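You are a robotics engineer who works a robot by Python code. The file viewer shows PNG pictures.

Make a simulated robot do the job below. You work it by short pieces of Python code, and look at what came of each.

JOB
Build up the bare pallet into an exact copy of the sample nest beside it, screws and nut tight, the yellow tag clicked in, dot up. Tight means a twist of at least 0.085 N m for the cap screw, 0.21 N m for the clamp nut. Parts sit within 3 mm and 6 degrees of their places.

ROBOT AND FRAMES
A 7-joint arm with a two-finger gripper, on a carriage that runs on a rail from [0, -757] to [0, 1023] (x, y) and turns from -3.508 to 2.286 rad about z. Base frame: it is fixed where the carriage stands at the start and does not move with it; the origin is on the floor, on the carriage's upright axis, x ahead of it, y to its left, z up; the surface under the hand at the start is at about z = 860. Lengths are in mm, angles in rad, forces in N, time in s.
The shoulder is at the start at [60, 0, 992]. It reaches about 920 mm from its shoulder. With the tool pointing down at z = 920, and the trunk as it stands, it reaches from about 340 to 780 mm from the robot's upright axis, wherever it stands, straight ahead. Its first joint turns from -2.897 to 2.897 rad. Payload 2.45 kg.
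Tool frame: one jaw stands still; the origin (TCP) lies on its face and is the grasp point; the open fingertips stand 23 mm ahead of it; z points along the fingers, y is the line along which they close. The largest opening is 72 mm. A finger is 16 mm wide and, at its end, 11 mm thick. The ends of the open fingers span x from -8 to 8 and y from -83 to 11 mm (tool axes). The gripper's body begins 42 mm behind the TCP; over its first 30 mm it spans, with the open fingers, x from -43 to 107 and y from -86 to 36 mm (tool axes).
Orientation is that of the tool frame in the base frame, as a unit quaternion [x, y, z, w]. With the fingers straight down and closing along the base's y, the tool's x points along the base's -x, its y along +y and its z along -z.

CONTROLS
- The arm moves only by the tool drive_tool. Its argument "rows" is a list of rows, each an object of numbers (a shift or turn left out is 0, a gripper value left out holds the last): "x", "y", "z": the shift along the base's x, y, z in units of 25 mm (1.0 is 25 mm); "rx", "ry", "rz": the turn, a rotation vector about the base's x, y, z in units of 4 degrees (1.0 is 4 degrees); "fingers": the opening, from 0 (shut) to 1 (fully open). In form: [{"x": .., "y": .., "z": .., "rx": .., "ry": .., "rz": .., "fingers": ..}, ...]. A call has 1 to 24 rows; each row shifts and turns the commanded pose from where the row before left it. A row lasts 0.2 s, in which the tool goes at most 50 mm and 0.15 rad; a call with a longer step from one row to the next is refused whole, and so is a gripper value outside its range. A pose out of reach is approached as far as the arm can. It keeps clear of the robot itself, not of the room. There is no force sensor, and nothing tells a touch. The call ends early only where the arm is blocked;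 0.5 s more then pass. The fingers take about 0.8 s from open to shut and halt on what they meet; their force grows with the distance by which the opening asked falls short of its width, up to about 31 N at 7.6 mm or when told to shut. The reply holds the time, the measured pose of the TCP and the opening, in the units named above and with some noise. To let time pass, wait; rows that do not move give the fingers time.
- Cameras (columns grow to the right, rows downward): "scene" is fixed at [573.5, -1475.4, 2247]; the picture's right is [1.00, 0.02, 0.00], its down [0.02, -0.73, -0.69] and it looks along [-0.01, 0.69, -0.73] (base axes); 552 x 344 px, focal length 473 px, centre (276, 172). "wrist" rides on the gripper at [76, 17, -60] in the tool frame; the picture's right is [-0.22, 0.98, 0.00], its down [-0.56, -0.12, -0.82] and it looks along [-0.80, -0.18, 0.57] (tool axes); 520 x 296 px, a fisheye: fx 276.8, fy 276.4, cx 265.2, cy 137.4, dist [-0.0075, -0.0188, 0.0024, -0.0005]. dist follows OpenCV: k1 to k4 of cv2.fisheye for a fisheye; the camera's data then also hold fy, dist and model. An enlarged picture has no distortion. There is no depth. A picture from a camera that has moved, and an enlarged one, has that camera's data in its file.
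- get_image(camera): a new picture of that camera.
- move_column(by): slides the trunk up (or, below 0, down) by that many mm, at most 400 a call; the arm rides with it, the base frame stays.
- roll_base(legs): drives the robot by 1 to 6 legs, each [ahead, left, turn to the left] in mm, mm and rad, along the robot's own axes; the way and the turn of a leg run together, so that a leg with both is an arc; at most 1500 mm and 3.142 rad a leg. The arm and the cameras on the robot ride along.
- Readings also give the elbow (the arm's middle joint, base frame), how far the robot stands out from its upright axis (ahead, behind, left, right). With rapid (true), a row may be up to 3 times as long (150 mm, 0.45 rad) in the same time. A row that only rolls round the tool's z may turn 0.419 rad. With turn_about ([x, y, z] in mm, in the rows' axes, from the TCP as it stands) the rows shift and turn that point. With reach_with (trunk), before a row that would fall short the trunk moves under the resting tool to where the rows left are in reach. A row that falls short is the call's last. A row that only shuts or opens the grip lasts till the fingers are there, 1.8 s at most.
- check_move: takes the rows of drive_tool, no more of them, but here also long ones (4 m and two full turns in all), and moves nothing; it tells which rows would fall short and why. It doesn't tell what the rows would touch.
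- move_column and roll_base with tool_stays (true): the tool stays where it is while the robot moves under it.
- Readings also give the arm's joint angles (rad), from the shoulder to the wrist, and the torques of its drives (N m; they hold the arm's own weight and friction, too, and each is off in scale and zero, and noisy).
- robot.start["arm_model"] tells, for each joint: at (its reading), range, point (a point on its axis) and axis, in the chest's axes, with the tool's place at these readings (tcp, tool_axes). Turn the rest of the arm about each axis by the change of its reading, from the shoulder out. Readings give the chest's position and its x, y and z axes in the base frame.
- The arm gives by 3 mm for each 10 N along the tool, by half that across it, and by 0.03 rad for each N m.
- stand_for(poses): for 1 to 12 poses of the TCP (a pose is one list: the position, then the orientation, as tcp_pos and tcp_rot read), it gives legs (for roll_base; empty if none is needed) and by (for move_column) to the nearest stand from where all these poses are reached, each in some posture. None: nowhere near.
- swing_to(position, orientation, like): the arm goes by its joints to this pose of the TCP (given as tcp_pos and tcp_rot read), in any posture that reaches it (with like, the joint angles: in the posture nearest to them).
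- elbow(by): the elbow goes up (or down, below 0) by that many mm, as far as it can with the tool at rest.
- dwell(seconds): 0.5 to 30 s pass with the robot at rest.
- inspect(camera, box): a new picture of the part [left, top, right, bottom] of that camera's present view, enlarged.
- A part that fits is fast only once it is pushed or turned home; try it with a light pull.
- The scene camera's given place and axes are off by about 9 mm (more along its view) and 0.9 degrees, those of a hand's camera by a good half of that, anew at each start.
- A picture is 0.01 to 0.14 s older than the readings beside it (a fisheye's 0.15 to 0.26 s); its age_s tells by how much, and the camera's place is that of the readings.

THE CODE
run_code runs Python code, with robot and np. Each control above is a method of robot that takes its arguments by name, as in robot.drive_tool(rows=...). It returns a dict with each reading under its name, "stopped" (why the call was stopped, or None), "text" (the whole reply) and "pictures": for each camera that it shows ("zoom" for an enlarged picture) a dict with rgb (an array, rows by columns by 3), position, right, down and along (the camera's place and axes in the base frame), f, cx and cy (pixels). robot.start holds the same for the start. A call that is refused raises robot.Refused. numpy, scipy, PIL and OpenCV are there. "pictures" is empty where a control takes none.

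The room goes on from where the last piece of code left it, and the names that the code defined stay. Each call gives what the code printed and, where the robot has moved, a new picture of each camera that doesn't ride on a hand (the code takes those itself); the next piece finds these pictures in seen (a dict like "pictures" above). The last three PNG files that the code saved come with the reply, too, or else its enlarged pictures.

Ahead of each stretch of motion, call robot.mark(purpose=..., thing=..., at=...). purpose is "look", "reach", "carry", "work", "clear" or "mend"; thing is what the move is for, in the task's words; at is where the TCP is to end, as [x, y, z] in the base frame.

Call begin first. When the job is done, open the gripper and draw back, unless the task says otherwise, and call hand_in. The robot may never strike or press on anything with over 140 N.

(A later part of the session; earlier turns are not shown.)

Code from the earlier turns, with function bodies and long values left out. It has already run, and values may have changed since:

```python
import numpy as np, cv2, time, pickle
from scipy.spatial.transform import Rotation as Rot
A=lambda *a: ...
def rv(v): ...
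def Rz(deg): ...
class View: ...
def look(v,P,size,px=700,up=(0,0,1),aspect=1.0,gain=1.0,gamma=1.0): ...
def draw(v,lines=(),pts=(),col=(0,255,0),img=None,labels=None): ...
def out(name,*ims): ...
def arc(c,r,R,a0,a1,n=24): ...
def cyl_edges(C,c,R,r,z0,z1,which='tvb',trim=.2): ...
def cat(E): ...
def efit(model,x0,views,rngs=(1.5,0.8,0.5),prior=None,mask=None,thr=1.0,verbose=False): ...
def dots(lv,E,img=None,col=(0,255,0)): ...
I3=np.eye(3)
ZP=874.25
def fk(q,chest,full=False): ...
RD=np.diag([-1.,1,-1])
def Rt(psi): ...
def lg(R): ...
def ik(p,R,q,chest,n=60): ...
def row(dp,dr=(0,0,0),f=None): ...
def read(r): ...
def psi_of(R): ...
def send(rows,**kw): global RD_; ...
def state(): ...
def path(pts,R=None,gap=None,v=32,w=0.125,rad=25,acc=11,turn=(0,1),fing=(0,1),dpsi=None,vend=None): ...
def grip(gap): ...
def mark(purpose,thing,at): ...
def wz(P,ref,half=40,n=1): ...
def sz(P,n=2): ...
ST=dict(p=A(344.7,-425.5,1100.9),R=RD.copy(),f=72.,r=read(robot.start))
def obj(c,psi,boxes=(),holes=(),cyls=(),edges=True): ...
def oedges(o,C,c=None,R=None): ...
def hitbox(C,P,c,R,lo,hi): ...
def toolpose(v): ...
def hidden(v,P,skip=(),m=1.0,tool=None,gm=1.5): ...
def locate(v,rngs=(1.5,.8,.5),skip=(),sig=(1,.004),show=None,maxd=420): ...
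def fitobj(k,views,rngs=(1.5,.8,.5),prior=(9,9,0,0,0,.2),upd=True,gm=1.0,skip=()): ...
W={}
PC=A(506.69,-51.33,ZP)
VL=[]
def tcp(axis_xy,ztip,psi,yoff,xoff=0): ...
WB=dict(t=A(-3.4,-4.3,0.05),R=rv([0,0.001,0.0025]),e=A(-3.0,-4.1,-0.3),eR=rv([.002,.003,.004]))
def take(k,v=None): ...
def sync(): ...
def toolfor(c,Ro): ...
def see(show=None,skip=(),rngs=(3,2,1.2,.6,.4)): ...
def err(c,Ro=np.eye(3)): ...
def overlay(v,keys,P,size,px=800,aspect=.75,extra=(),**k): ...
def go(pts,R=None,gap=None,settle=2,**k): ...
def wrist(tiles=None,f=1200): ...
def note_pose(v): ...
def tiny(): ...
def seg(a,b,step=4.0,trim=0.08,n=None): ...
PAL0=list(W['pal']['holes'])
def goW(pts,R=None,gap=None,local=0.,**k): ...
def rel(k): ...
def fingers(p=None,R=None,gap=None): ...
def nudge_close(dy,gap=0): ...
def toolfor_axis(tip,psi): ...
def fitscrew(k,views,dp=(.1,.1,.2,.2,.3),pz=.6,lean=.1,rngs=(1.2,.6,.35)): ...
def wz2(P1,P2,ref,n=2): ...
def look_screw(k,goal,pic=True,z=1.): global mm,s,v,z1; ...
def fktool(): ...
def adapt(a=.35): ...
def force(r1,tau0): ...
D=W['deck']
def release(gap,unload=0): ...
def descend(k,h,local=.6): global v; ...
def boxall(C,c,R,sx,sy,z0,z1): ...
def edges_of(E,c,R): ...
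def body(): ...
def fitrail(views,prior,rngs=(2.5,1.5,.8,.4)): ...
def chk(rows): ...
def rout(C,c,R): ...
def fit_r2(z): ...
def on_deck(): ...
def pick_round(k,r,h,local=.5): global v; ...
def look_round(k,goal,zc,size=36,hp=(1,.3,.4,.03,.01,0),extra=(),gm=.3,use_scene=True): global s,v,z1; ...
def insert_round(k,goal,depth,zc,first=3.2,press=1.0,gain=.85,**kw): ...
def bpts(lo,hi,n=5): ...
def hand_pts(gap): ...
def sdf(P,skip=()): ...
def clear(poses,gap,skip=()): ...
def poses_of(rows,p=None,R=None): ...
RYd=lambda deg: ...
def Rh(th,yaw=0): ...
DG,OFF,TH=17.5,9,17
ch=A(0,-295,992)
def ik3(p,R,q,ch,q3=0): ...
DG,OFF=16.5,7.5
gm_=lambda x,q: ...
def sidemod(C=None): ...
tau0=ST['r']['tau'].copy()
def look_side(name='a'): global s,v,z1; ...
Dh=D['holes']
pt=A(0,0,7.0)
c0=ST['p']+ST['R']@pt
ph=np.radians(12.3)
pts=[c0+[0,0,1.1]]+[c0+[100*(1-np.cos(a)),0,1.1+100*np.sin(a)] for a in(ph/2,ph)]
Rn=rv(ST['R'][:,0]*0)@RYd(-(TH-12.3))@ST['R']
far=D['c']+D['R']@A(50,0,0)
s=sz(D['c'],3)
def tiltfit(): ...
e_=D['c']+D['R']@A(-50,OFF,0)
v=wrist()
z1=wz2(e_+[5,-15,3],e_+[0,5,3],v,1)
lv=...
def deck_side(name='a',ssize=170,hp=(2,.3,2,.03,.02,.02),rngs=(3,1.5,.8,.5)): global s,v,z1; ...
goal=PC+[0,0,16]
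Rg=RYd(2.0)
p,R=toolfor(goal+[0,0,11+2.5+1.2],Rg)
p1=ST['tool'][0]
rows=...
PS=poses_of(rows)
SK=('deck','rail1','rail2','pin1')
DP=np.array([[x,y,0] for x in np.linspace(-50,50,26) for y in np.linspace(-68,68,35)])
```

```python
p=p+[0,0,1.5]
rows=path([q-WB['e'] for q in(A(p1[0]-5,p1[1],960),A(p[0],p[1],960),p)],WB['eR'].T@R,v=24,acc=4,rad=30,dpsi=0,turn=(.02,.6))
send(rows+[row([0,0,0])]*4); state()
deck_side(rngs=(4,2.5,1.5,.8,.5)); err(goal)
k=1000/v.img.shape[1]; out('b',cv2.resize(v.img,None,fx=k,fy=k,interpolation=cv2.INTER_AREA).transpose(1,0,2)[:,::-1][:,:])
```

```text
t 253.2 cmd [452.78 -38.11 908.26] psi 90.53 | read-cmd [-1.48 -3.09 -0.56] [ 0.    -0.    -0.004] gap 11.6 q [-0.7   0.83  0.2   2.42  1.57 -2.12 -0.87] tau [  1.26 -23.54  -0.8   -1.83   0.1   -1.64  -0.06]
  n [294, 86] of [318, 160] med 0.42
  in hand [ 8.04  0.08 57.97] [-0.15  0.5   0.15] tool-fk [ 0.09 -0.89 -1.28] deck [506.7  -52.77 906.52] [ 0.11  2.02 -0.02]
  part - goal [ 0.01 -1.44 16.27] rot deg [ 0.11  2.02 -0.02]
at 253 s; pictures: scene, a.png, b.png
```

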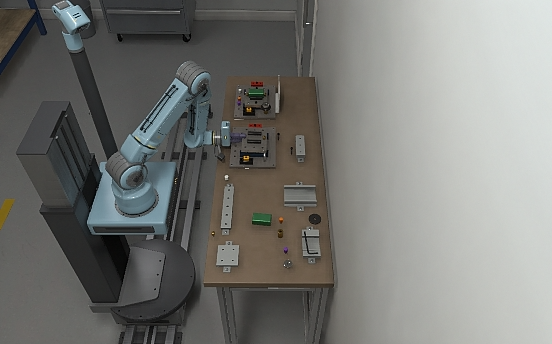

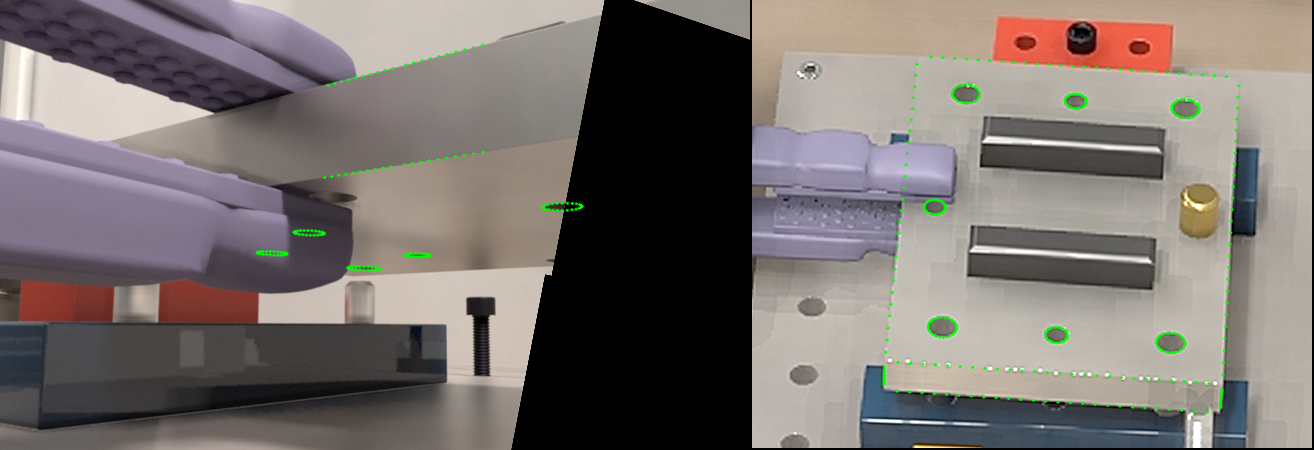

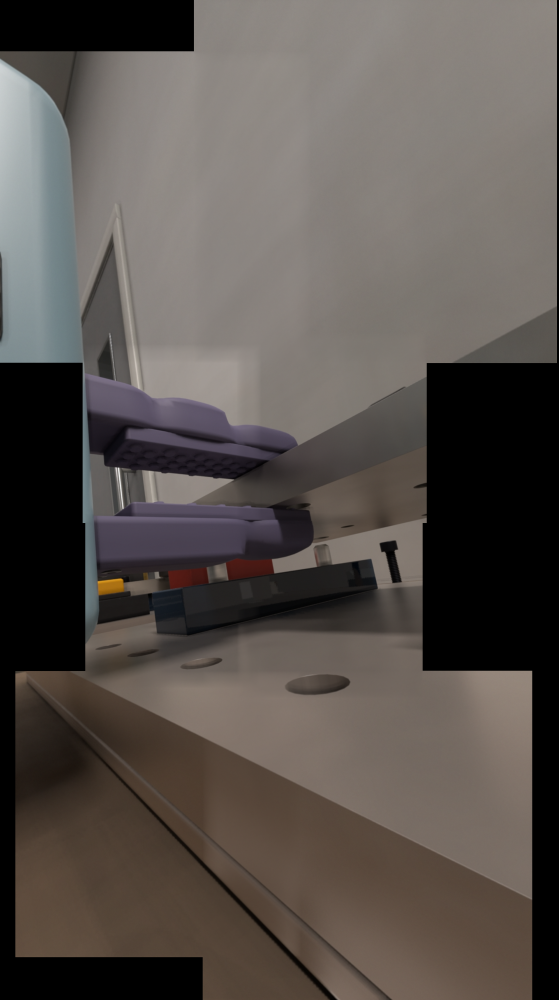

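```python
def lowmarks(C):
    E=[arc(PC+[-78.02,y,0],4.3,I3,0,360,24) for y in(-30,0,30,60)]
    E+=[seg(PC+[-96.9,a,-.05],PC+[-96.9,a+25,-.05]) for a in(-55,-30,-5,20,45)]
    o_=W['rB']; E+=edges_of([e for e in boxall(C,o_['c'],o_['R'],115.9,23.9,.1,15.9)],o_['c'],o_['R'])
    for x in(-34,34): E+=cyl_edges(C,PC+[x,52,0],I3,4,17,25,'v',.05)
    E+=oedges(W['scrB'],C)[1:4]
    return cat(E)
def deck_low(name='a'):
    global v,s
    ST['tool']=fktool(); sync(); s=sz(D['c'],4); v=wrist(); p,R=toolpose(v); c0,R0=ST['hand']; C=v.C.copy()
    P,T=lowmarks(C); ok=~hidden(v,P,skip=list(W)); ok&=~hitbox(C,P,D['c'],D['R'],[-51,-69,-.7],[51,69,13]); P=P[ok];T=T[ok]
    v2=View(v.img,v.R,v.C,v.f,v.cx,v.cy,'wrist'); v2.gap=v.gap
    def m(x,w):
        Dm=rv(x[3:6])
        if w is v: return [((P-C-x[:3])@Dm+C,T@Dm)]
        c=p+R@(c0+x[6:9]); Ro=R@rv(x[9:])@R0
        if w is s: return oedges(D,w.C,Dm@(c-C)+C+x[:3],Dm@Ro)
        f=lambda a,b:seg(c+Ro@A(a),c+Ro@A(b))
        return [f([-50,a,z_],[-50,a+12,z_]) for a in(-30,-18) for z_ in(0,12)]+[arc(c+Ro@A(x_,y_,0),r_,Ro,0,360,24) for x_,y_,r_ in((-18,-24.5,2.75),(18,24.5,2.75),(-40,0,3.22))]
    x=efit(m,np.zeros(12),[v,v2,s],(2.5,1.5,.8,.5,.35),prior=[2]*3+[.01]*3+[1,.3,1,.01,.01,.01],mask=lambda w,Q,uv:np.ones(len(Q),bool) if w is v else ~hidden(w,Q,skip=list(W)),verbose=True,thr=.5)
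    im=overlay(v,[],PC+[-55,0,14],120,1000,.5,extra=m(x,v)+m(x,v2),gain=1.5,gamma=.8)
    v.C=C+x[:3]; v.R=rv(x[3:6])@v.R; ST['hand']=(c0+x[6:9],rv(x[9:])@R0); note_pose(v); sync(); on_deck(); W['pin1']['c']=D['c']+D['R']@A(40,0,2); W['pin1']['R']=D['R'].copy()
    print('  in hand',ST['hand'][0].round(2),np.degrees(lg(ST['hand'][1]@Rh(0))).round(2)); err(goal)
    print('  holes - dowel tips',[(D['c']+D['R']@A(x_,y_,0)-PC-[x_,y_,27]).round(1).tolist() for x_ in(-34,34) for y_ in(-52,52)])
    out(name,im,overlay(s,['deck'],D['c']+[-10,0,8],170,560,.89))
deck_low()
```

```text
n [304, 85, 295] of [312, 112, 318] med 0.44
  tool [449.11 -44.37 908.13] psi 90.26 tilt [ 0.003 -1.536] | -cmd [-3.68 -6.26 -0.13] [-0.002  0.002 -0.005] | -fk [ 0.5  -0.03 -1.64] [-0.005  0.003 -0.004]
  in hand [ 8.2   0.15 57.58] [-0.17  0.29  0.25]
  part - goal [-0.01 -0.98 15.75] rot deg [-0.07  2.19 -0.03]
  holes - dowel tips [[-0.0, -1.0, 6.1], [0.0, -1.0, 6.0], [-0.1, -1.0, 3.5], [-0.0, -1.0, 3.4]]
at 253 s; pictures: a.png
```

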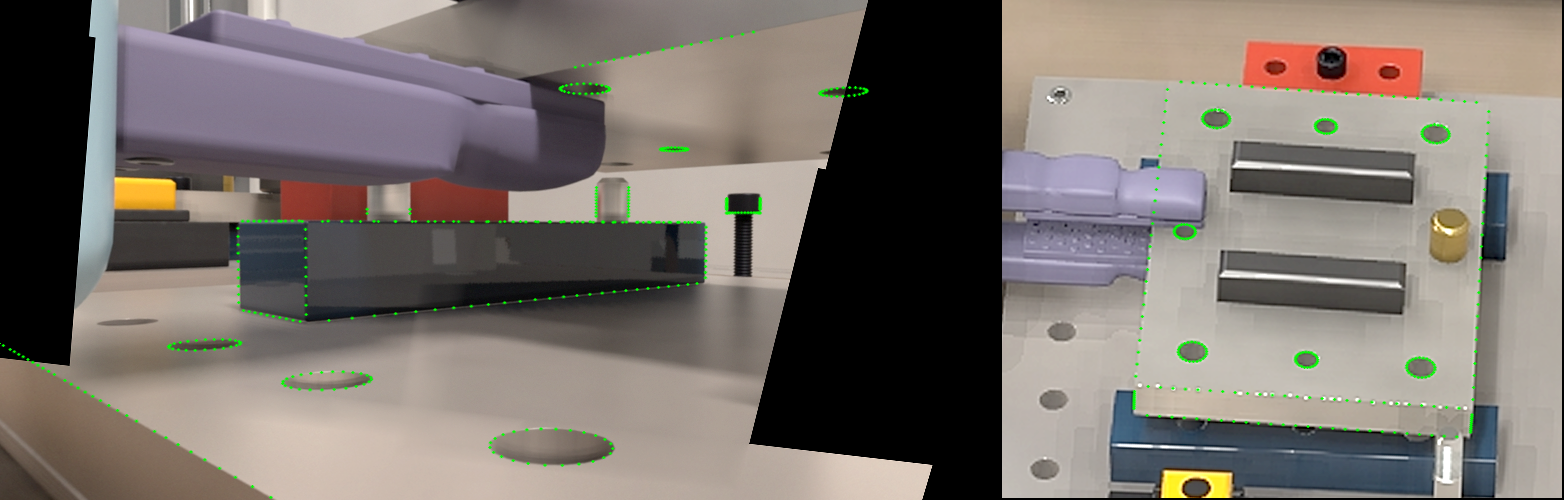

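```python
WB['t']=WB['t']+[.4,0,-1.5]; WB['R']=rv([-.004,.002,-.003])@WB['R']
tau0=ST['r']['tau'].copy()
go([ST['p']+[0,.9,-2.8]],acc=1.5,settle=3,dpsi=0); print(force(ST['r'],tau0).round(1))
deck_low()
```

```text
3 rows; t 254.7 cmd [452.78 -37.21 905.46] psi 90.53 | read-cmd [-1.18 -2.09  0.04] [ 0.    -0.    -0.004] gap 11.6 q [-0.7   0.84  0.2   2.41  1.58 -2.12 -0.87] tau [  0.34 -23.9   -0.58  -1.63  -0.13  -1.66   0.  ]
[-1.9  0.6  0.9]
  n [232, 85, 297] of [234, 112, 318] med 0.43
  tool [449.   -43.24 905.8 ] psi 90.26 tilt [ 0.002 -1.535] | -cmd [-3.78 -6.04  0.34] [-0.003  0.002 -0.005] | -fk [ 0.19 -0.54 -0.04] [-0.003  0.    -0.001]
  in hand [ 8.17  0.14 57.61] [-0.17  0.29  0.25]
  part - goal [-0.08  0.17 13.42] rot deg [-0.09  2.2  -0.04]
  holes - dowel tips [[-0.1, 0.2, 3.8], [-0.0, 0.2, 3.6], [-0.1, 0.1, 1.2], [-0.1, 0.1, 1.0]]
at 255 s; pictures: scene, a.png
```

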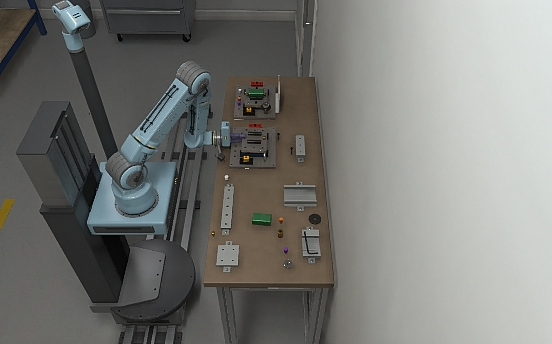

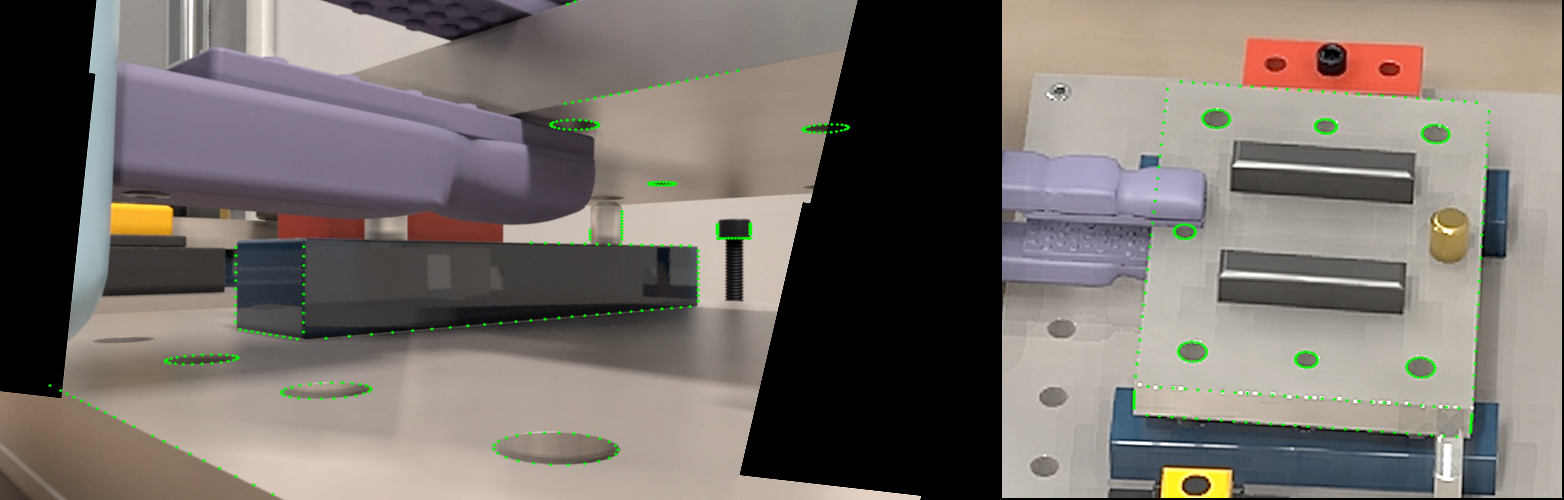

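```python
rows=path([ST['p']+[0,0,-9.6]],v=2,acc=1.2,dpsi=0)
p,R=ST['tool']; clear([(p-[0,0,9.6],R)],11.6,skip=SK)
send(rows+[row([0,0,0])]*3); state(); print(force(ST['r'],tau0).round(1))
deck_low()
```

```text
clearance {'fix': (6.7, 'pal', 0), 'mov': (28.7, 'rB', 0), 'block': (3.7, 'pal', 0), 'ring': (2.7, 'table', 0), 'cam': (2.7, 'table', 0), 'wrist': (46.6, 'table', 0)}
t 256.7 cmd [452.78 -37.21 895.86] psi 90.53 | read-cmd [-1.78 -1.99 -0.96] [ 0.    -0.    -0.004] gap 11.6 q [-0.72  0.87  0.18  2.4   1.59 -2.14 -0.84] tau [ -0.27 -22.97   0.24  -1.67  -0.46  -1.8   -0.02]
[-2.1  2.3 -1.2]
  n [168, 85, 297] of [168, 112, 318] med 0.31
  tool [448.38 -43.36 895.34] psi 90.10 tilt [-0.002 -1.537] | -cmd [-4.4  -6.15 -0.52] [-0.003  0.001 -0.007] | -fk [ 0.1  -1.13  0.34] [-0.002 -0.002 -0.003]
  in hand [ 7.87  0.05 57.97] [-0.2   0.17  0.24]
  part - goal [-0.36  0.2   3.12] rot deg [-0.1   2.15 -0.08]
  holes - dowel tips [[-0.4, 0.2, -6.5], [-0.3, 0.2, -6.7], [-0.5, 0.1, -9.1], [-0.3, 0.1, -9.3]]
at 257 s; pictures: scene, a.png
```

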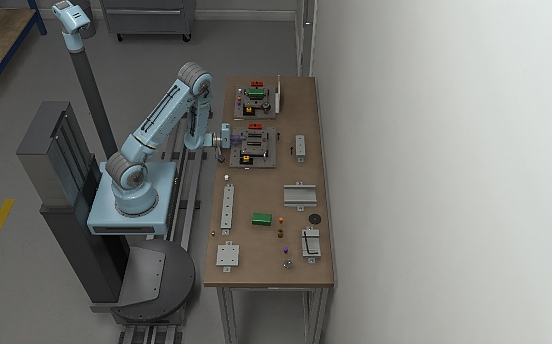

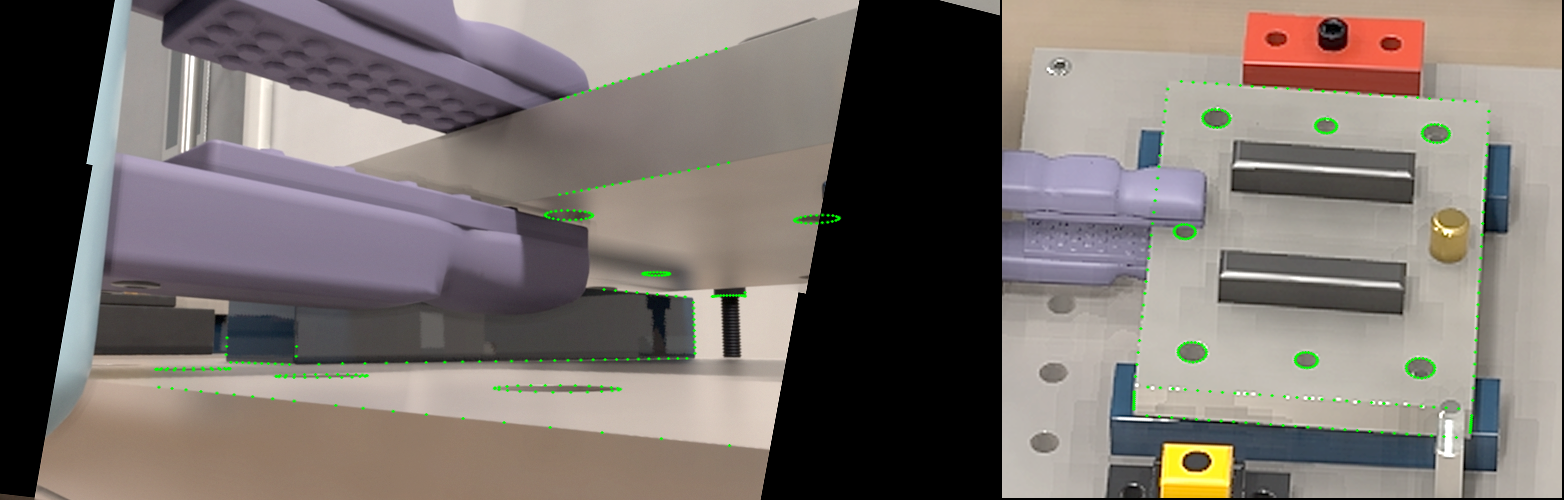

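```python
mark('clear','deck plate',ST['tool'][0]+[-22,0,25])
release(20)
p0_=ST['p'].copy()
rows=path([p0_+[-21,0,.3],p0_+[-23,0,22]],v=7,acc=2.5,rad=4,dpsi=0); assert chk(rows)
send(rows+[row([0,0,0])]*2); state()
D['c']=PC+[0,0,16]; D['R']=I3.copy(); on_deck(); W['pin1']['c']=D['c']+A(40,0,2); W['pin1']['R']=I3.copy(); D['holes']=[h for h in Dh if h[0]!=40]
ST['tool']=fktool(); s=sz(D['c'],4); fitobj('deck',[s],prior=(1,.15,3,.02,.02,.01),upd=False,skip=SK)
out('a',overlay(s,['deck','rail1','rail2','pin1'],D['c']+[-5,0,8],170,800,.85))
```

```text
t 257.4 cmd [452.78 -37.21 895.86] psi 90.53 | read-cmd [-0.98 -1.19 -0.56] [0.    0.004 0.004] gap 19.6 q [-0.71  0.87  0.18  2.41  1.57 -2.13 -0.84] tau [  1.15 -22.56  -0.13  -0.77   0.03  -1.13  -0.01]
check: every row is in reach
t 259.6 cmd [429.78 -37.21 917.86] psi 90.53 | read-cmd [ 0.52 -1.69  0.44] [ 0.001 -0.001  0.005] gap 19.6 q [-0.75  0.8   0.21  2.46  1.64 -2.14 -0.84] tau [  0.8  -19.78   0.1   -0.82  -0.11  -0.87   0.1 ]
  n [348] of [354] med 0.3
  fit deck moved [-0.15 -0.    0.34] [0.04 0.11 0.05] -> [506.54 -51.33 890.59] yaw 0.00
at 260 s; pictures: scene, a.png
```

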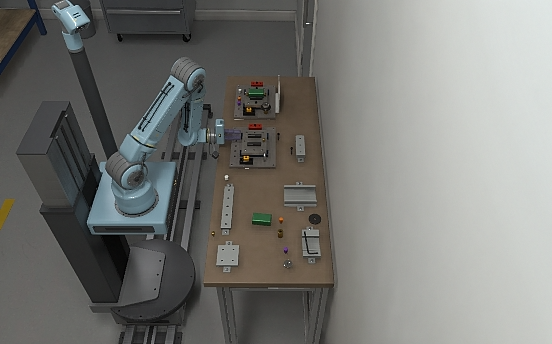

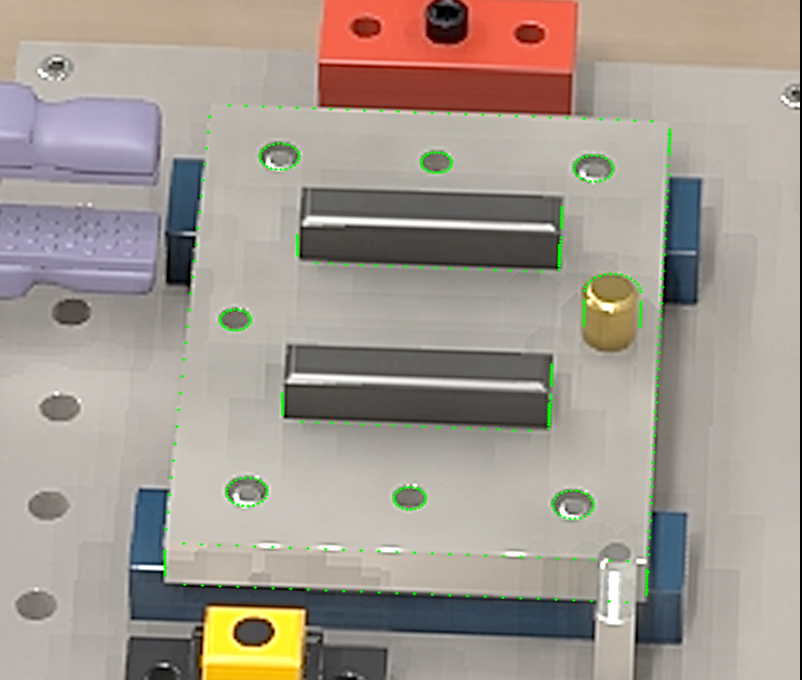

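```python
fitobj('deck',[s],prior=(1,1,0,0,0,.01),skip=SK); on_deck(); W['pin1']['c']=D['c']+A(40,0,2)
D['holes']=[h for h in Dh if h[0] in(0,-40)]; W['pal']['holes']=PAL0[:5]
for k in('rA','rB'): W[k]['holes']=[]
o=W['scrB']; PSI=80; g=tcp(o['c'],891.8,PSI,5+1.1)
hi=g+[0,0,55]; tb=hi-A(-3.9,-5.4,-.2)
qb,c_=ik3(tb,Rt(PSI),A(-.5,.8,0,1.3,-.3,1.2,-1.2),ch,.1); print(qb.round(2),c_)
for mid,th in((A(470,-38,990),15),(A(480,-38,1010),30),(A(500,-38,1010),35)):
    q=ST['r']['q']
    for a in np.linspace(0,1,8): q,e=ik(ST['p']*(1-a)+mid*a,Rh(2+(th-2)*a),q,ch)
    PS=[fk(q+(qb-q)*a,ch) for a in np.linspace(0,1,21)]; PS=[(p+WB['t'],R) for p,R in PS]
    print(q.round(2),np.array([p for p,R in PS])[::4].round(0).tolist()); clear(PS,19)
```

```text
n [348] of [354] med 0.32
  fit deck moved [-0.15  0.36  0.  ] [0.   0.   0.03] -> [506.54 -50.97 890.25] yaw 0.03
[-0.45  0.78  0.1   1.23 -0.45  1.34 -1.22] 9.370747608077129e-27
[-0.44  0.52  0.48  2.38  1.38 -1.55 -1.5 ] [[466.0, -43.0, 988.0], [514.0, 32.0, 962.0], [544.0, 88.0, 951.0], [562.0, 101.0, 944.0], [581.0, 66.0, 946.0], [600.0, 2.0, 968.0]]
  clearance {'fix': (17.1, 'smp', 11), 'mov': (28.4, 'smp', 11), 'block': (41.9, 'scrC', 7), 'ring': (60.3, 'deck', 5), 'cam': (-2.8, 'rail1', 7), 'wrist': (103.7, 'rail1', 8)}
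[-0.27  0.4   0.6   2.27  1.46 -1.1  -1.95] [[476.0, -43.0, 1008.0], [520.0, 38.0, 1003.0], [544.0, 88.0, 997.0], [560.0, 95.0, 982.0], [578.0, 61.0, 967.0], [600.0, 2.0, 968.0]]
  clearance {'fix': (43.9, 'scrB', 19), 'mov': (43.5, 'scrB', 19), 'block': (88.3, 'rail1', 3), 'ring': (106.0, 'rail1', 4), 'cam': (42.9, 'rail1', 10), 'wrist': (135.6, 'wall', 20)}
[-0.22  0.41  0.61  2.2   1.51 -0.97 -2.13] [[496.0, -43.0, 1008.0], [538.0, 36.0, 1010.0], [558.0, 84.0, 1007.0], [568.0, 91.0, 990.0], [581.0, 59.0, 971.0], [600.0, 2.0, 968.0]]
  clearance {'fix': (44.7, 'scrB', 19), 'mov': (44.4, 'scrB', 19), 'block': (93.8, 'rail1', 2), 'ring': (110.9, 'rail1', 3), 'cam': (50.7, 'rail1', 11), 'wrist': (135.6, 'wall', 20)}
at 260 s; pictures: none, as the robot has not moved
```

```python
W['sign']=obj([604,250,860],0,[(0,0,22,145,0,125,'')])
mark('reach','cap screw',g)
go([ST['p']+[5,0,45],A(480,-38,1010)],Rh(30),gap=17,dpsi=0,settle=0,turn=(.15,1),acc=8)
q=ST['r']['q']; PS=[fk(q+(qb-q)*a,ch) for a in np.linspace(0,1,21)]; PS=[(p+WB['t'],R) for p,R in PS]; clear(PS,19)
assert min(sdf(P@R_.T+p_)[0].min() for P in hand_pts(19).values() for p_,R_ in PS)>20
Rb=rv([-.002,-.001,-.0027])@Rt(PSI)
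r=robot.swing_to(position=tb.tolist(),orientation=Rot.from_matrix(Rb).as_quat().tolist(),like=qb.tolist())
ST['r']=read(r); ST['raw']=r; ST['p']=tb.copy(); ST['R']=Rb.copy(); print(r['stopped']); state()
WB['t']=A(-3.9,-5.4,-.2); WB['R']=rv([.002,.001,.0027]); WB['e']=A(-3.9,-5.4,.2); WB['eR']=rv([.002,.001,.002])
goW([g+[0,0,11]],Rt(PSI),v=14,acc=4,settle=3)
v=see(show='b'); rel('scrB'); adapt()
z1=wz(o['c']+[0,0,28],v); fitobj('scrB',[z1],prior=(9,9,0,0,0,0),upd=False)
out('a',overlay(z1,['scrB'],o['c']+[0,0,28],40,360,1.1))
```

```text
8 rows; t 261.8 cmd [ 480.  -38. 1010.] psi 90.00 | read-cmd [3.  0.2 0.6] [-0.001 -0.002  0.002] gap 16.9 q [-0.29  0.39  0.58  2.27  1.45 -1.08 -1.96] tau [  0.92 -16.16   1.23  -5.31  -0.46  -0.86   0.08]
  clearance {'fix': (44.1, 'scrB', 19), 'mov': (43.8, 'scrB', 19), 'block': (89.0, 'rail1', 3), 'ring': (106.7, 'rail1', 4), 'cam': (44.6, 'rail1', 10), 'wrist': (135.6, 'wall', 20)}
None
t 266.7 cmd [604.01   7.03 970.  ] psi 79.85 | read-cmd [-1.61 -0.63 -0.7 ] [ 0.003 -0.001  0.003] gap 16.9 q [-0.45  0.78  0.09  1.23 -0.44  1.34 -1.22] tau [  0.87 -26.79   0.33  -7.83  -0.11  -0.06   0.04]
7 rows; t 268.8 cmd [604.01   7.03 925.6 ] psi 79.89 | read-cmd [ 0.69  1.17 -0.1 ] [ 0.003 -0.001  0.002] gap 16.9 q [-0.45  0.83  0.09  1.28 -0.42  1.22 -1.17] tau [  0.96 -27.14   0.2   -7.4   -0.15  -0.1    0.05]
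  n [558] of [608] med 1.08
  located; shift [ 0.12 -0.78  0.8 ] [ 0.     0.    -0.001]
  tool [600.17   3.   925.46] psi 80.11 tilt [ 0.001 -0.   ] | -cmd [-3.84 -4.03 -0.14] [0.003 0.001 0.004] | -fk [ 0.14 -0.79  0.8 ] [ 0.     0.    -0.001]
  scrB in tool [ 1.45 -6.28 65.46]
  e [-3.88 -4.92  0.08] [0.002 0.001 0.003] t [-3.85 -5.68  0.08]
  n [74] of [92] med 1.06
  fit scrB moved [-0.2  -0.31  0.  ] [0. 0. 0.] -> [605.92   0.26 860.  ] yaw 0.00
at 269 s; pictures: scene, b.png, a.png
```

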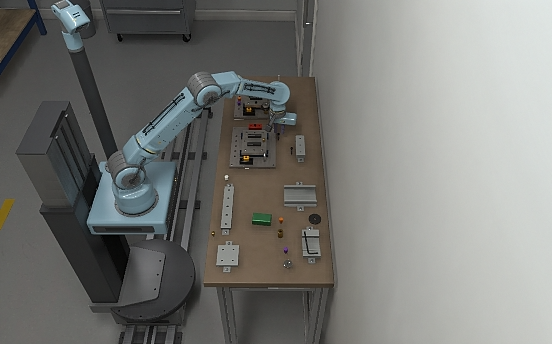

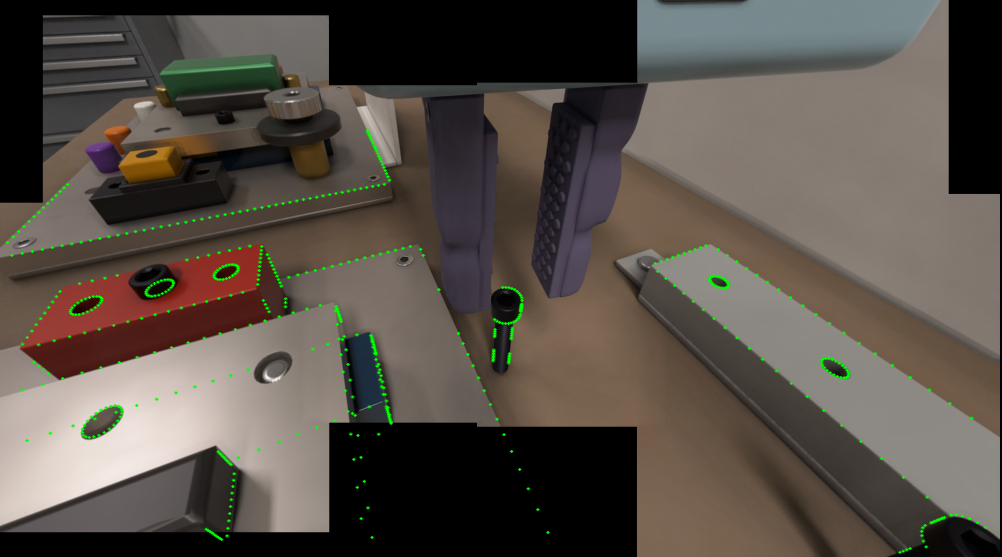

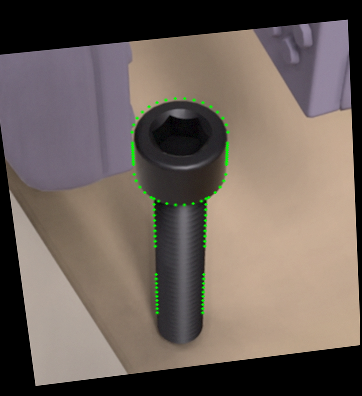

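```python
for k in('rA','rB'): W[k]['boxes']=[(s_*54.2,0,7.5,23.9,.1,15.85,'') for s_ in(-1,1)]+[(0,0,101,23.9,0,14,'')]
W['red']['holes']=[(x,0,27.92,3.45) for x in(-18,18)]; D['holes']=[h for h in Dh if h[0]!=40]
locate(v,(1,.6,.4),sig=(.8,.005)); VL.pop(); note_pose(v); rel('scrB')
z1=wz2(o['c']+[0,0,34],o['c']+[0,0,6],v,1); c0=o['c'].copy()
mm=fitscrew('scrB',[z1],dp=(.1,.1,.3,.3,.3),pz=.001,lean=.0001); print(o['c']-c0); o['c']=c0; o['R']=I3.copy()
c=descend('scrB',8,.5); tiny()
```

```text
n [530] of [556] med 1.12
  located; shift [0.   0.06 0.04] [-0.  0. -0.]
  tool [600.17   3.03 925.47] psi 80.10 tilt [ 0.001 -0.   ] | -cmd [-3.83 -3.99 -0.13] [0.003 0.001 0.004] | -fk [ 0.09 -0.48  0.53] [-0.     0.001 -0.001]
  scrB in tool [ 1.46 -6.28 65.47]
  n [105] of [120] med 0.36
  dims [ 4.87  2.94 33.08 38.61  2.11] 0.0
[-0.052 -0.087 -0.   ]
4 rows; t 270.1 cmd [603.96   6.08 914.82] psi 79.82 | read-cmd [-0.46 -0.28  0.28] [ 0.004 -0.001  0.004] gap 16.9 q [-0.45  0.84  0.09  1.3  -0.41  1.19 -1.16] tau [  0.87 -27.85   0.07  -7.27  -0.09  -0.12   0.16]
  n [515] of [551] med 1.13
  located; shift [0.25 0.25 0.47] [-0.001  0.    -0.   ]
  tool [600.32   0.87 915.07] psi 80.07 tilt [-0.  0.] | -cmd [-3.65 -5.22  0.24] [0.003 0.001 0.004] | -fk [0.25 0.22 0.42] [-0.001  0.    -0.   ]
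  scrB in tool [-0.71 -5.78 55.06]
at 270 s; pictures: scene, a.png
```

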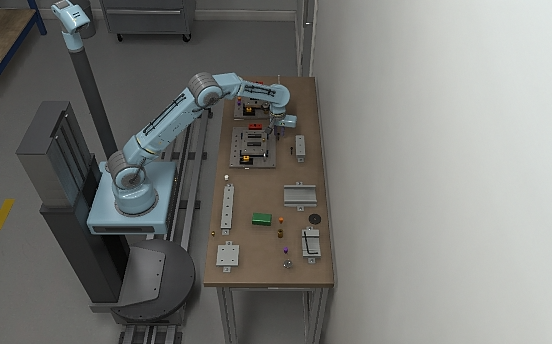

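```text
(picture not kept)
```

```python
SD=A(4.9,2.93,33.1,38.63,2.12)
def grab_screw(k,c):
    global v,z1,s
    o=W[k]; m=-c[1]-5; assert -.4<m<2.5 and abs(c[0])<3
    nudge_close(m+.1); assert 7.8<ST['r']['gap']<10.5
    v=see(rngs=(1.5,.8,.4),skip=(k,)); p,R=ST['tool']; c=(o['c']-p)@R; print('  stood at',c.round(2))
    ST['held']=k; ST['hand']=(A(c[0],(c[1]-4.4)/2,c[2]),rv([(-4.4-c[1])/72,0,0])@RD); sync()
    z1=wz2(o['c']+[0,0,34],o['c']+[0,0,6],v,1); s=sz(o['c']+[0,0,20],3)
    fitscrew(k,[z1,s],dp=(.02,.02,.05,.05,.05),pz=.3,lean=.02); take(k)
grab_screw('scrB',c)
AX=PC+[0,52,0]; hole=A(506.6,.9,ZP+28); psi=175
p,R=toolfor_axis(hole+[0,0,2.2],psi); p1=ST['tool'][0]
mark('carry','cap screw',toolfor_axis(hole-[0,0,28],psi)[0])
goW([p1+[0,0,62],[p[0],p[1],p1[2]+62],p],R,rad=20,turn=(.1,.88),acc=5,settle=4,dpsi=95)
look_screw('scrB',hole); adapt()
```

```text
t 271.4 cmd [604.84   5.93 914.82] psi 79.82 | read-cmd [ 0.46 -0.13  0.88] [ 0.004 -0.001  0.004] gap 8.5 q [-0.45  0.84  0.09  1.29 -0.41  1.19 -1.16] tau [  1.18 -26.72  -0.16  -6.55  -0.01  -0.07   0.13]
  n [461] of [490] med 1.09
  located; shift [0.   0.08 0.39] [-0.001  0.001 -0.001]
  tool [601.43   0.82 915.12] psi 80.06 tilt [ 0.    -0.001] | -cmd [-3.41 -5.11  0.29] [0.003 0.    0.004] | -fk [-0.02 -0.01  0.27] [-0.001  0.001 -0.001]
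  stood at [-0.55 -4.63 55.12]
  n [68, 76] of [120, 120] med 0.19
  dims [ 4.9   2.94 33.1  38.63  2.12] 0.05
  in hand [-0.37 -4.2  54.98] [-0.003  0.002 -0.   ]
19 rows; t 276.1 cmd [510.56   1.46 959.33] psi 174.85 | read-cmd [ 0.14 -1.26 -0.43] [-0.    -0.001  0.002] gap 8.5 q [-0.24  0.64  0.5   1.63 -0.66  1.12 -2.48] tau [  1.11 -22.61   2.97  -7.45   0.05   0.     0.07]
  n [551] of [665] med 1.14
  located; shift [ 0.18 -0.83  0.45] [-0.002 -0.004 -0.004]
  tool [507.48  -4.49 959.35] psi 174.80 tilt [ 0.003 -0.004] | -cmd [-3.09 -5.95  0.02] [ 0.003 -0.004 -0.001] | -fk [ 0.55 -0.64  0.09] [-0.002 -0.004 -0.004]
  n [68, 39, 39] of [120, 120, 120] med 0.29
  dims [ 4.9   2.91 33.1  38.63  2.12] -0.05
  in hand [-0.43 -4.22 54.66] [ 0.003 -0.008  0.   ]
  foot - goal [ 1.02 -1.    2.45] lean deg [ 0.24 -0.4 ]
  e [-3.6  -5.28  0.06] [ 0.003 -0.001  0.001] t [-3.66 -5.9   0.11]
at 276 s; pictures: scene, a.png
```

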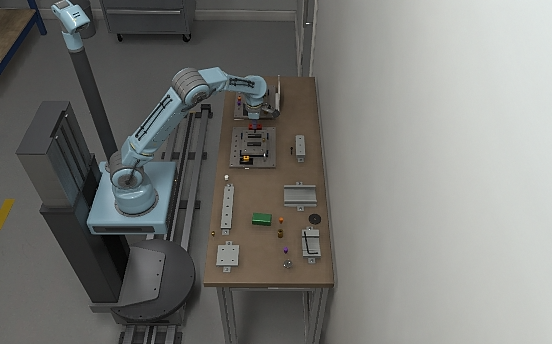

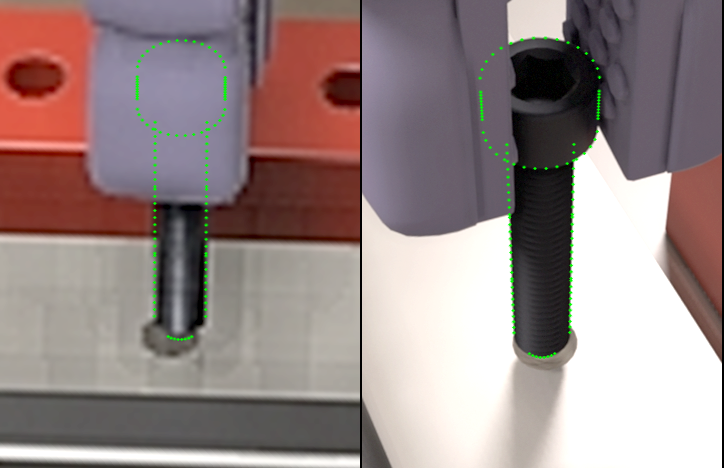

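```python
def screw_in(k,hole):
    o=W[k]
    for i in range(3):
        d=hole-o['c']
        if np.hypot(*d[:2])<.65: break
        go([ST['p']+[d[0]*.8,d[1]*.8,min(0,d[2]+1.3)]],acc=2,settle=3); look_screw(k,hole)
    d=hole-o['c']; p0_=ST['p'].copy(); dxy=A(d[0],d[1],0)*.7
    go([p0_+dxy+[0,0,-.2],p0_+dxy+[0,0,d[2]-3.3]],v=2,acc=2,rad=.3); look_screw(k,hole)
    return (o['c']-hole)[2]<-1.8
print(screw_in('scrB',hole))
```

```text
2 rows; t 277.2 cmd [509.74   2.26 958.18] psi 174.85 | read-cmd [ 0.16 -1.26  0.42] [-0.    -0.001  0.002] gap 8.5 q [-0.25  0.64  0.5   1.64 -0.66  1.12 -2.48] tau [  1.48 -22.64   2.78  -7.02   0.02  -0.11   0.05]
  n [545] of [664] med 1.19
  located; shift [ 0.5  -0.72  0.71] [-0.001 -0.005 -0.003]
  tool [506.52  -3.5  958.31] psi 174.83 tilt [ 0.003 -0.003] | -cmd [-3.23 -5.75  0.13] [ 0.002 -0.004 -0.   ] | -fk [ 0.87 -0.58  0.34] [-0.001 -0.005 -0.003]
  n [68, 39, 39] of [120, 120, 120] med 0.26
  dims [ 4.9   2.91 33.1  38.62  2.12] 0.03
  in hand [-0.49 -4.2  54.73] [ 0.002 -0.007  0.   ]
  foot - goal [-0.03 -0.02  1.33] lean deg [ 0.25 -0.27]
4 rows; t 278.5 cmd [509.77   2.27 953.55] psi 174.85 | read-cmd [ 0.03 -0.67 -0.25] [-0.    -0.001  0.002] gap 8.5 q [-0.25  0.65  0.5   1.64 -0.66  1.11 -2.47] tau [  1.37 -22.87   1.83  -6.84   0.02  -0.1    0.02]
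  n [539] of [653] med 1.22
  located; shift [-0.28  0.61  1.06] [ 0.001 -0.004 -0.003]
  tool [506.58  -3.51 953.15] psi 174.81 tilt [ 0.002 -0.003] | -cmd [-3.19 -5.78 -0.39] [ 0.002 -0.004 -0.001] | -fk [0.05 0.85 0.78] [ 0.001 -0.004 -0.003]
  n [66, 39, 39] of [120, 120, 120] med 0.41
  dims [ 4.9   2.91 33.1  38.64  2.13] 0.02
  in hand [-0.37 -4.15 55.07] [-0.003  0.004  0.   ]
  foot - goal [ 0.16 -0.11 -4.15] lean deg [-0.38  0.06]
True
at 279 s; pictures: scene, a.png
```

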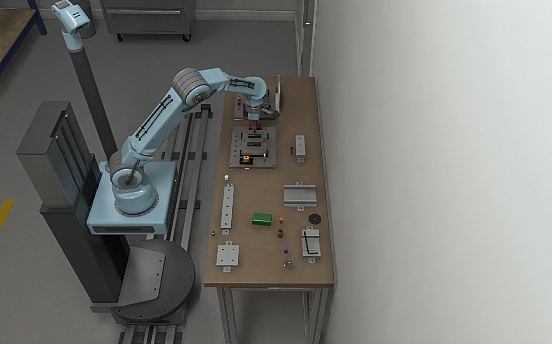

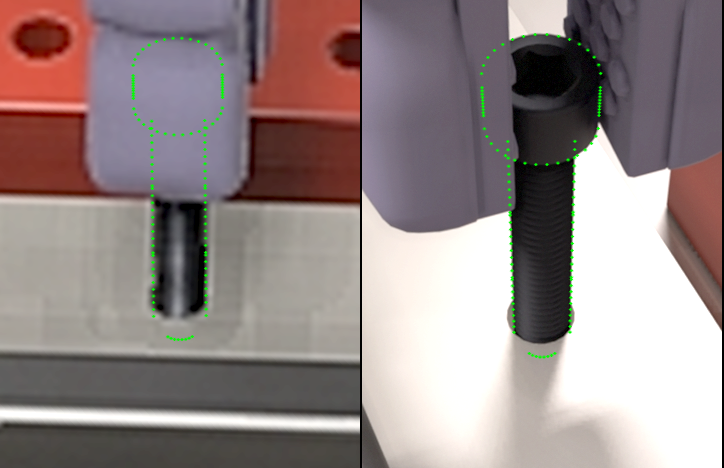

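```python
import inspect
names=['send','row','go','goW','turnrows','rollrows','stroke','regrip','look_head','hexrel','screw_in','look_screw','grab_screw','fitscrew','force','erra','err','adapt','see','toolfor_axis','grip','release','descend','approach']
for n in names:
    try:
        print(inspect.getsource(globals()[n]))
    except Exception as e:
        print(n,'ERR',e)
tiny()
```

```text
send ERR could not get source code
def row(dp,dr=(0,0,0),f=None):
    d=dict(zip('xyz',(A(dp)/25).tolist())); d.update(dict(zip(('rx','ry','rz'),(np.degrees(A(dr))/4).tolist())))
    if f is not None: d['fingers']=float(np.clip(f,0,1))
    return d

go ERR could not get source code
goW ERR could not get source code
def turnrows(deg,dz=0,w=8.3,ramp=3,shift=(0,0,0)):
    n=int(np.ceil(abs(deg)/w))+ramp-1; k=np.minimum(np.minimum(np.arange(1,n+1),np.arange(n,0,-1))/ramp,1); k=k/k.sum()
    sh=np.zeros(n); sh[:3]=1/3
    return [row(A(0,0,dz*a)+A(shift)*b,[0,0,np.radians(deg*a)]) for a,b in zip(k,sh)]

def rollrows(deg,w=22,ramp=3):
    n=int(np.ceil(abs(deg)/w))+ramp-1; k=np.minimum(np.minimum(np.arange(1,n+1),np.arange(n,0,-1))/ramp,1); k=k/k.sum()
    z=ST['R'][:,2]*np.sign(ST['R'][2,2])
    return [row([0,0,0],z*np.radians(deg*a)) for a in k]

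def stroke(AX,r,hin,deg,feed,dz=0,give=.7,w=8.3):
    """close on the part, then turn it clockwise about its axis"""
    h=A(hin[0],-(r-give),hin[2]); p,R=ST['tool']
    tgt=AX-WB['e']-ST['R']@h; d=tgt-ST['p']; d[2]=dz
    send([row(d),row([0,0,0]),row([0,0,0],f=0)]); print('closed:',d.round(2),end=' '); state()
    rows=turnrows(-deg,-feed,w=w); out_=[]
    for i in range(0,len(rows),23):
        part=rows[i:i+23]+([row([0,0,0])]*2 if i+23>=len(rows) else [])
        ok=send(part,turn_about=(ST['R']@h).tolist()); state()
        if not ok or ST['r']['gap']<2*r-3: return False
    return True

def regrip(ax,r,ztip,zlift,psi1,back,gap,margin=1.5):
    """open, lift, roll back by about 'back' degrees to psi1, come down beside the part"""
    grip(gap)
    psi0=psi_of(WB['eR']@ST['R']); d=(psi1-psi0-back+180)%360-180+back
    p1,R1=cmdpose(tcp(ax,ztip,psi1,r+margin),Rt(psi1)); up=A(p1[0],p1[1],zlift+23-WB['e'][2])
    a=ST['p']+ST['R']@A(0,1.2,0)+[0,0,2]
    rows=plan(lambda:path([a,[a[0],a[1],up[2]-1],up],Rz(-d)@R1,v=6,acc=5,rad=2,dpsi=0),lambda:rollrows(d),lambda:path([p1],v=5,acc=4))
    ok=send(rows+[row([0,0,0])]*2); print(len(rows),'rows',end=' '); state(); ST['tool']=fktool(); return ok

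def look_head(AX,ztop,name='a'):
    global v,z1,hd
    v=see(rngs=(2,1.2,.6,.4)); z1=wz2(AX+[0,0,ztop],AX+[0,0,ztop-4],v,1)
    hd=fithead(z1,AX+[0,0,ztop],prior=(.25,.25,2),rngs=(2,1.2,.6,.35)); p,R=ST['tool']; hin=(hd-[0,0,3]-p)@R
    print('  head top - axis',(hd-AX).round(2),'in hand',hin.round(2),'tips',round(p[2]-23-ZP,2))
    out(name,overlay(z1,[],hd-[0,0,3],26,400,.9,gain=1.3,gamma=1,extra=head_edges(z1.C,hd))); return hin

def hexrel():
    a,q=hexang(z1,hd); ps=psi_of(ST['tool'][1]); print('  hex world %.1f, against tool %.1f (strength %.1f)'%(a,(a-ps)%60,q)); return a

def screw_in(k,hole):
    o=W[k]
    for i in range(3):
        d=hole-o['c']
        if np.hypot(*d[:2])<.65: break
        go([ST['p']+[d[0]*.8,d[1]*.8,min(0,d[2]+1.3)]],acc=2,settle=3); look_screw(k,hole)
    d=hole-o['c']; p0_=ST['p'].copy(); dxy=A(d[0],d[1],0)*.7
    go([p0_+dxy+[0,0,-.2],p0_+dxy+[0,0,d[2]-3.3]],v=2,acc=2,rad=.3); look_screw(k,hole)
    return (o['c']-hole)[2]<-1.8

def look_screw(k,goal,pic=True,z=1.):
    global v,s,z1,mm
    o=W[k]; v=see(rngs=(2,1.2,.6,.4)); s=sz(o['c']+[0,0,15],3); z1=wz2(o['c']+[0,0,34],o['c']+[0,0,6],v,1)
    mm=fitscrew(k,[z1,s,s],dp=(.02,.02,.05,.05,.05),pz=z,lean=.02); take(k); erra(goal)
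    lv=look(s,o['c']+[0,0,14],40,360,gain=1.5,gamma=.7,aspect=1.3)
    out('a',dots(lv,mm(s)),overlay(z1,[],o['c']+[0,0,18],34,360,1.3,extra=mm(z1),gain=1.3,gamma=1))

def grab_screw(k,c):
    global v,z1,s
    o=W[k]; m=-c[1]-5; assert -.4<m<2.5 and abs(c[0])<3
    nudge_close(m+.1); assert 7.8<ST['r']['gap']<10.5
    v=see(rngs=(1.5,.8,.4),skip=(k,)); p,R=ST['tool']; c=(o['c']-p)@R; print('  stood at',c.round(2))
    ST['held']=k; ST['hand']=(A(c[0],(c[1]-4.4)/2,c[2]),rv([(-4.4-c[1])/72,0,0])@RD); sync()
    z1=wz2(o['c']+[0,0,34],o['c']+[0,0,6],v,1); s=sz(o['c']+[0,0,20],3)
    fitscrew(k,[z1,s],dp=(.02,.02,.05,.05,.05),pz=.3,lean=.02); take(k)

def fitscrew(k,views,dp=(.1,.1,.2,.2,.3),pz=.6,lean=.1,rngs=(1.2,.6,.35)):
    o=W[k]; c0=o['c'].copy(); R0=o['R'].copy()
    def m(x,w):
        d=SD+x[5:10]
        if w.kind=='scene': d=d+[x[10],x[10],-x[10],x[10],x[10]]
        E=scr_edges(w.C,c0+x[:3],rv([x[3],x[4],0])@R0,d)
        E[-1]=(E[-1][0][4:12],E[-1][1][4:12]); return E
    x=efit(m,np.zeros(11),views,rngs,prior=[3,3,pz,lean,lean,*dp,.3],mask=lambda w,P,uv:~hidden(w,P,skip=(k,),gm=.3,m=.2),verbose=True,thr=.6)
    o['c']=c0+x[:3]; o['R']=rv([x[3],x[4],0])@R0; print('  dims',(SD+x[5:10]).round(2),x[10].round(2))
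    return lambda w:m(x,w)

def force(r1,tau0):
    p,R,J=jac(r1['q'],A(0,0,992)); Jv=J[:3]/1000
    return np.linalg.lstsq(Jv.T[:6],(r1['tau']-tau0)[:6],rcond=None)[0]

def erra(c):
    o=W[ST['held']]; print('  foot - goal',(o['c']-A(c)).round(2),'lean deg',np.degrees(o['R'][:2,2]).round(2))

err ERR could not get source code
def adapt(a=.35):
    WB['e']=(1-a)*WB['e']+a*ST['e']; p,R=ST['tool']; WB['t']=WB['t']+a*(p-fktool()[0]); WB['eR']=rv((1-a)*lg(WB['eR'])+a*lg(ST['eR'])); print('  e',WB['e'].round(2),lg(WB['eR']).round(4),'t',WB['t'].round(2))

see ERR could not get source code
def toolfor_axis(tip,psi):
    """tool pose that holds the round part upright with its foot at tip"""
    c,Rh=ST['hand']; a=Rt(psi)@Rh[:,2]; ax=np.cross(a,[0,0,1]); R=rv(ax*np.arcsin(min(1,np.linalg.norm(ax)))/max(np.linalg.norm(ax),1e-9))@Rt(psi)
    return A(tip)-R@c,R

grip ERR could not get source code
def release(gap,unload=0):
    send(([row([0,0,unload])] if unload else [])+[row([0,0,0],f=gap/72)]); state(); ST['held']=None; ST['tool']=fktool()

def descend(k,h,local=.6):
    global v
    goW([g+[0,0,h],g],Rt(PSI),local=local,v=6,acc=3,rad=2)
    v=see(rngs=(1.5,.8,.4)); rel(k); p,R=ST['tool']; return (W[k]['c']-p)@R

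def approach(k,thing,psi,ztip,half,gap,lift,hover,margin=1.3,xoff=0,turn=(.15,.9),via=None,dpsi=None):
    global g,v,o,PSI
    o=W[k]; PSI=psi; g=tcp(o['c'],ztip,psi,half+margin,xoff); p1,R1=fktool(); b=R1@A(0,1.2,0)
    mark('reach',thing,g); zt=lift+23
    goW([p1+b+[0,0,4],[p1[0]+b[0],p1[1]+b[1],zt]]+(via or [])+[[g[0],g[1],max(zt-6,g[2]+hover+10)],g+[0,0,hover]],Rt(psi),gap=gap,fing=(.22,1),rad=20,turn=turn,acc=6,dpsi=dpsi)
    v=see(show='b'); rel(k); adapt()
at 279 s; pictures: a.png
```

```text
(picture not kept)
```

```python
print(ST['p'],ST['tool'][0],psi_of(ST['tool'][1]),ST['hand'][0],hole,AX)
print(ST['r'].keys())
look_screw('scrB',hole)
print(ST['r']['tau'])
```

```text
[509.767   2.272 953.548] [506.582  -3.512 953.153] 174.81191380874048 [-0.368 -4.146 55.068] [506.6    0.9  902.25] [506.69   0.67 874.25]
dict_keys(['p', 'R', 'gap', 'q', 'tau', 't', 'chest', 'stopped'])
  n [540] of [652] med 1.18
  located; shift [-0.27  0.62  1.06] [ 0.    -0.004 -0.003]
  tool [506.6   -3.5  953.15] psi 174.81 tilt [ 0.002 -0.003] | -cmd [-3.17 -5.77 -0.4 ] [ 0.002 -0.004 -0.001] | -fk [0.06 0.87 0.78] [ 0.    -0.004 -0.003]
  n [66, 37, 37] of [120, 120, 120] med 0.42
  dims [ 4.9   2.91 33.09 38.64  2.13] 0.02
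  in hand [-0.36 -4.17 55.21] [-0.004  0.007 -0.   ]
  foot - goal [ 0.18 -0.08 -4.3 ] lean deg [-0.56  0.11]
[  1.37 -22.87   1.83  -6.84   0.02  -0.1    0.02]
at 279 s; pictures: a.png
```

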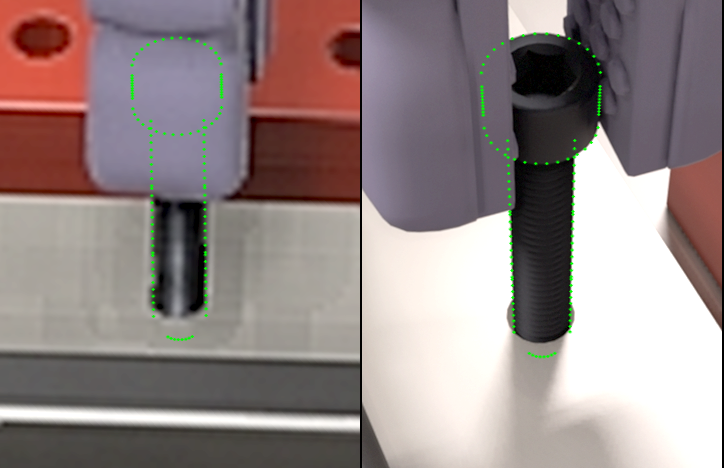

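```python
print({k:np.round(W[k]['c'],1).tolist() for k in W})
tau0=ST['r']['tau'].copy()
mark('carry','second cap screw into the deck and riser',ST['tool'][0]+[0,0,-25])
go([ST['p']+[0,0,-11.5]],v=3,acc=2)
print(force(ST['r'],tau0).round(1))
look_screw('scrB',hole)
```

```text
{'sq': [-0.1, -0.0, -0.1], 'lg': [-0.0, -0.0, -0.2], 'sh': [-0.0, -0.1, 0.0], 'rB': [506.3, 0.2, 874.2], 'rA': [506.6, -103.8, 874.2], 'red': [506.9, 43.6, 874.2], 'deck': [506.5, -51.0, 890.2], 'pal': [506.7, -51.3, 874.2], 'green': [544.2, -429.8, 860.0], 'holder': [476.8, -146.3, 874.2], 'rail1': [506.5, -26.5, 902.2], 'rail2': [506.6, -75.5, 902.2], 'smp': [506.7, 248.7, 874.2], 'scrC': [506.7, 43.7, 869.2], 'scrB': [506.8, 0.8, 898.0], 'scrA': [659.2, -85.1, 860.0], 'white': [403.7, -232.3, 860.0], 'purple': [628.6, -564.0, 860.0], 'orange': [613.5, -436.7, 860.0], 'pin1': [546.5, -51.0, 892.2], 'pin2': [375.0, -495.3, 860.0], 'spacer': [611.1, -493.2, 860.0], 'nut': [635.7, -615.4, 860.0], 'washer': [736.8, -419.7, 860.0], 'tag': [476.8, -146.3, 890.4], 'stand': [686.8, -311.3, 860.0], 'key': [717.0, -530.0, 860.0], 'sign': [604.0, 250.0, 860.0]}
6 rows; t 280.2 cmd [509.77   2.27 942.05] psi 174.85 | read-cmd [-0.17 -1.07  4.05] [0.004 0.001 0.002] gap 8.5 q [-0.25  0.66  0.5   1.65 -0.66  1.08 -2.46] tau [  1.23 -19.24   1.46  -5.1   -0.13  -0.01   0.13]
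[ 0.   0.5 -7. ]
  n [486] of [571] med 1.17
  located; shift [-0.15 -0.35  0.86] [-0.001 -0.004 -0.003]
  tool [506.38  -2.98 945.05] psi 174.86 tilt [ 0.006 -0.003] | -cmd [-3.39 -5.25  3.  ] [ 0.005 -0.004  0.   ] | -fk [ 0.18 -0.2   0.52] [-0.001 -0.004 -0.003]
  n [66, 26, 26] of [120, 120, 120] med 0.74
  dims [ 4.9   2.93 33.1  38.63  2.12] -0.12
  in hand [-0.62 -4.01 55.28] [-0.013  0.004 -0.   ]
  foot - goal [ -0.29   0.49 -12.45] lean deg [-0.35  0.44]
at 280 s; pictures: scene, a.png
```

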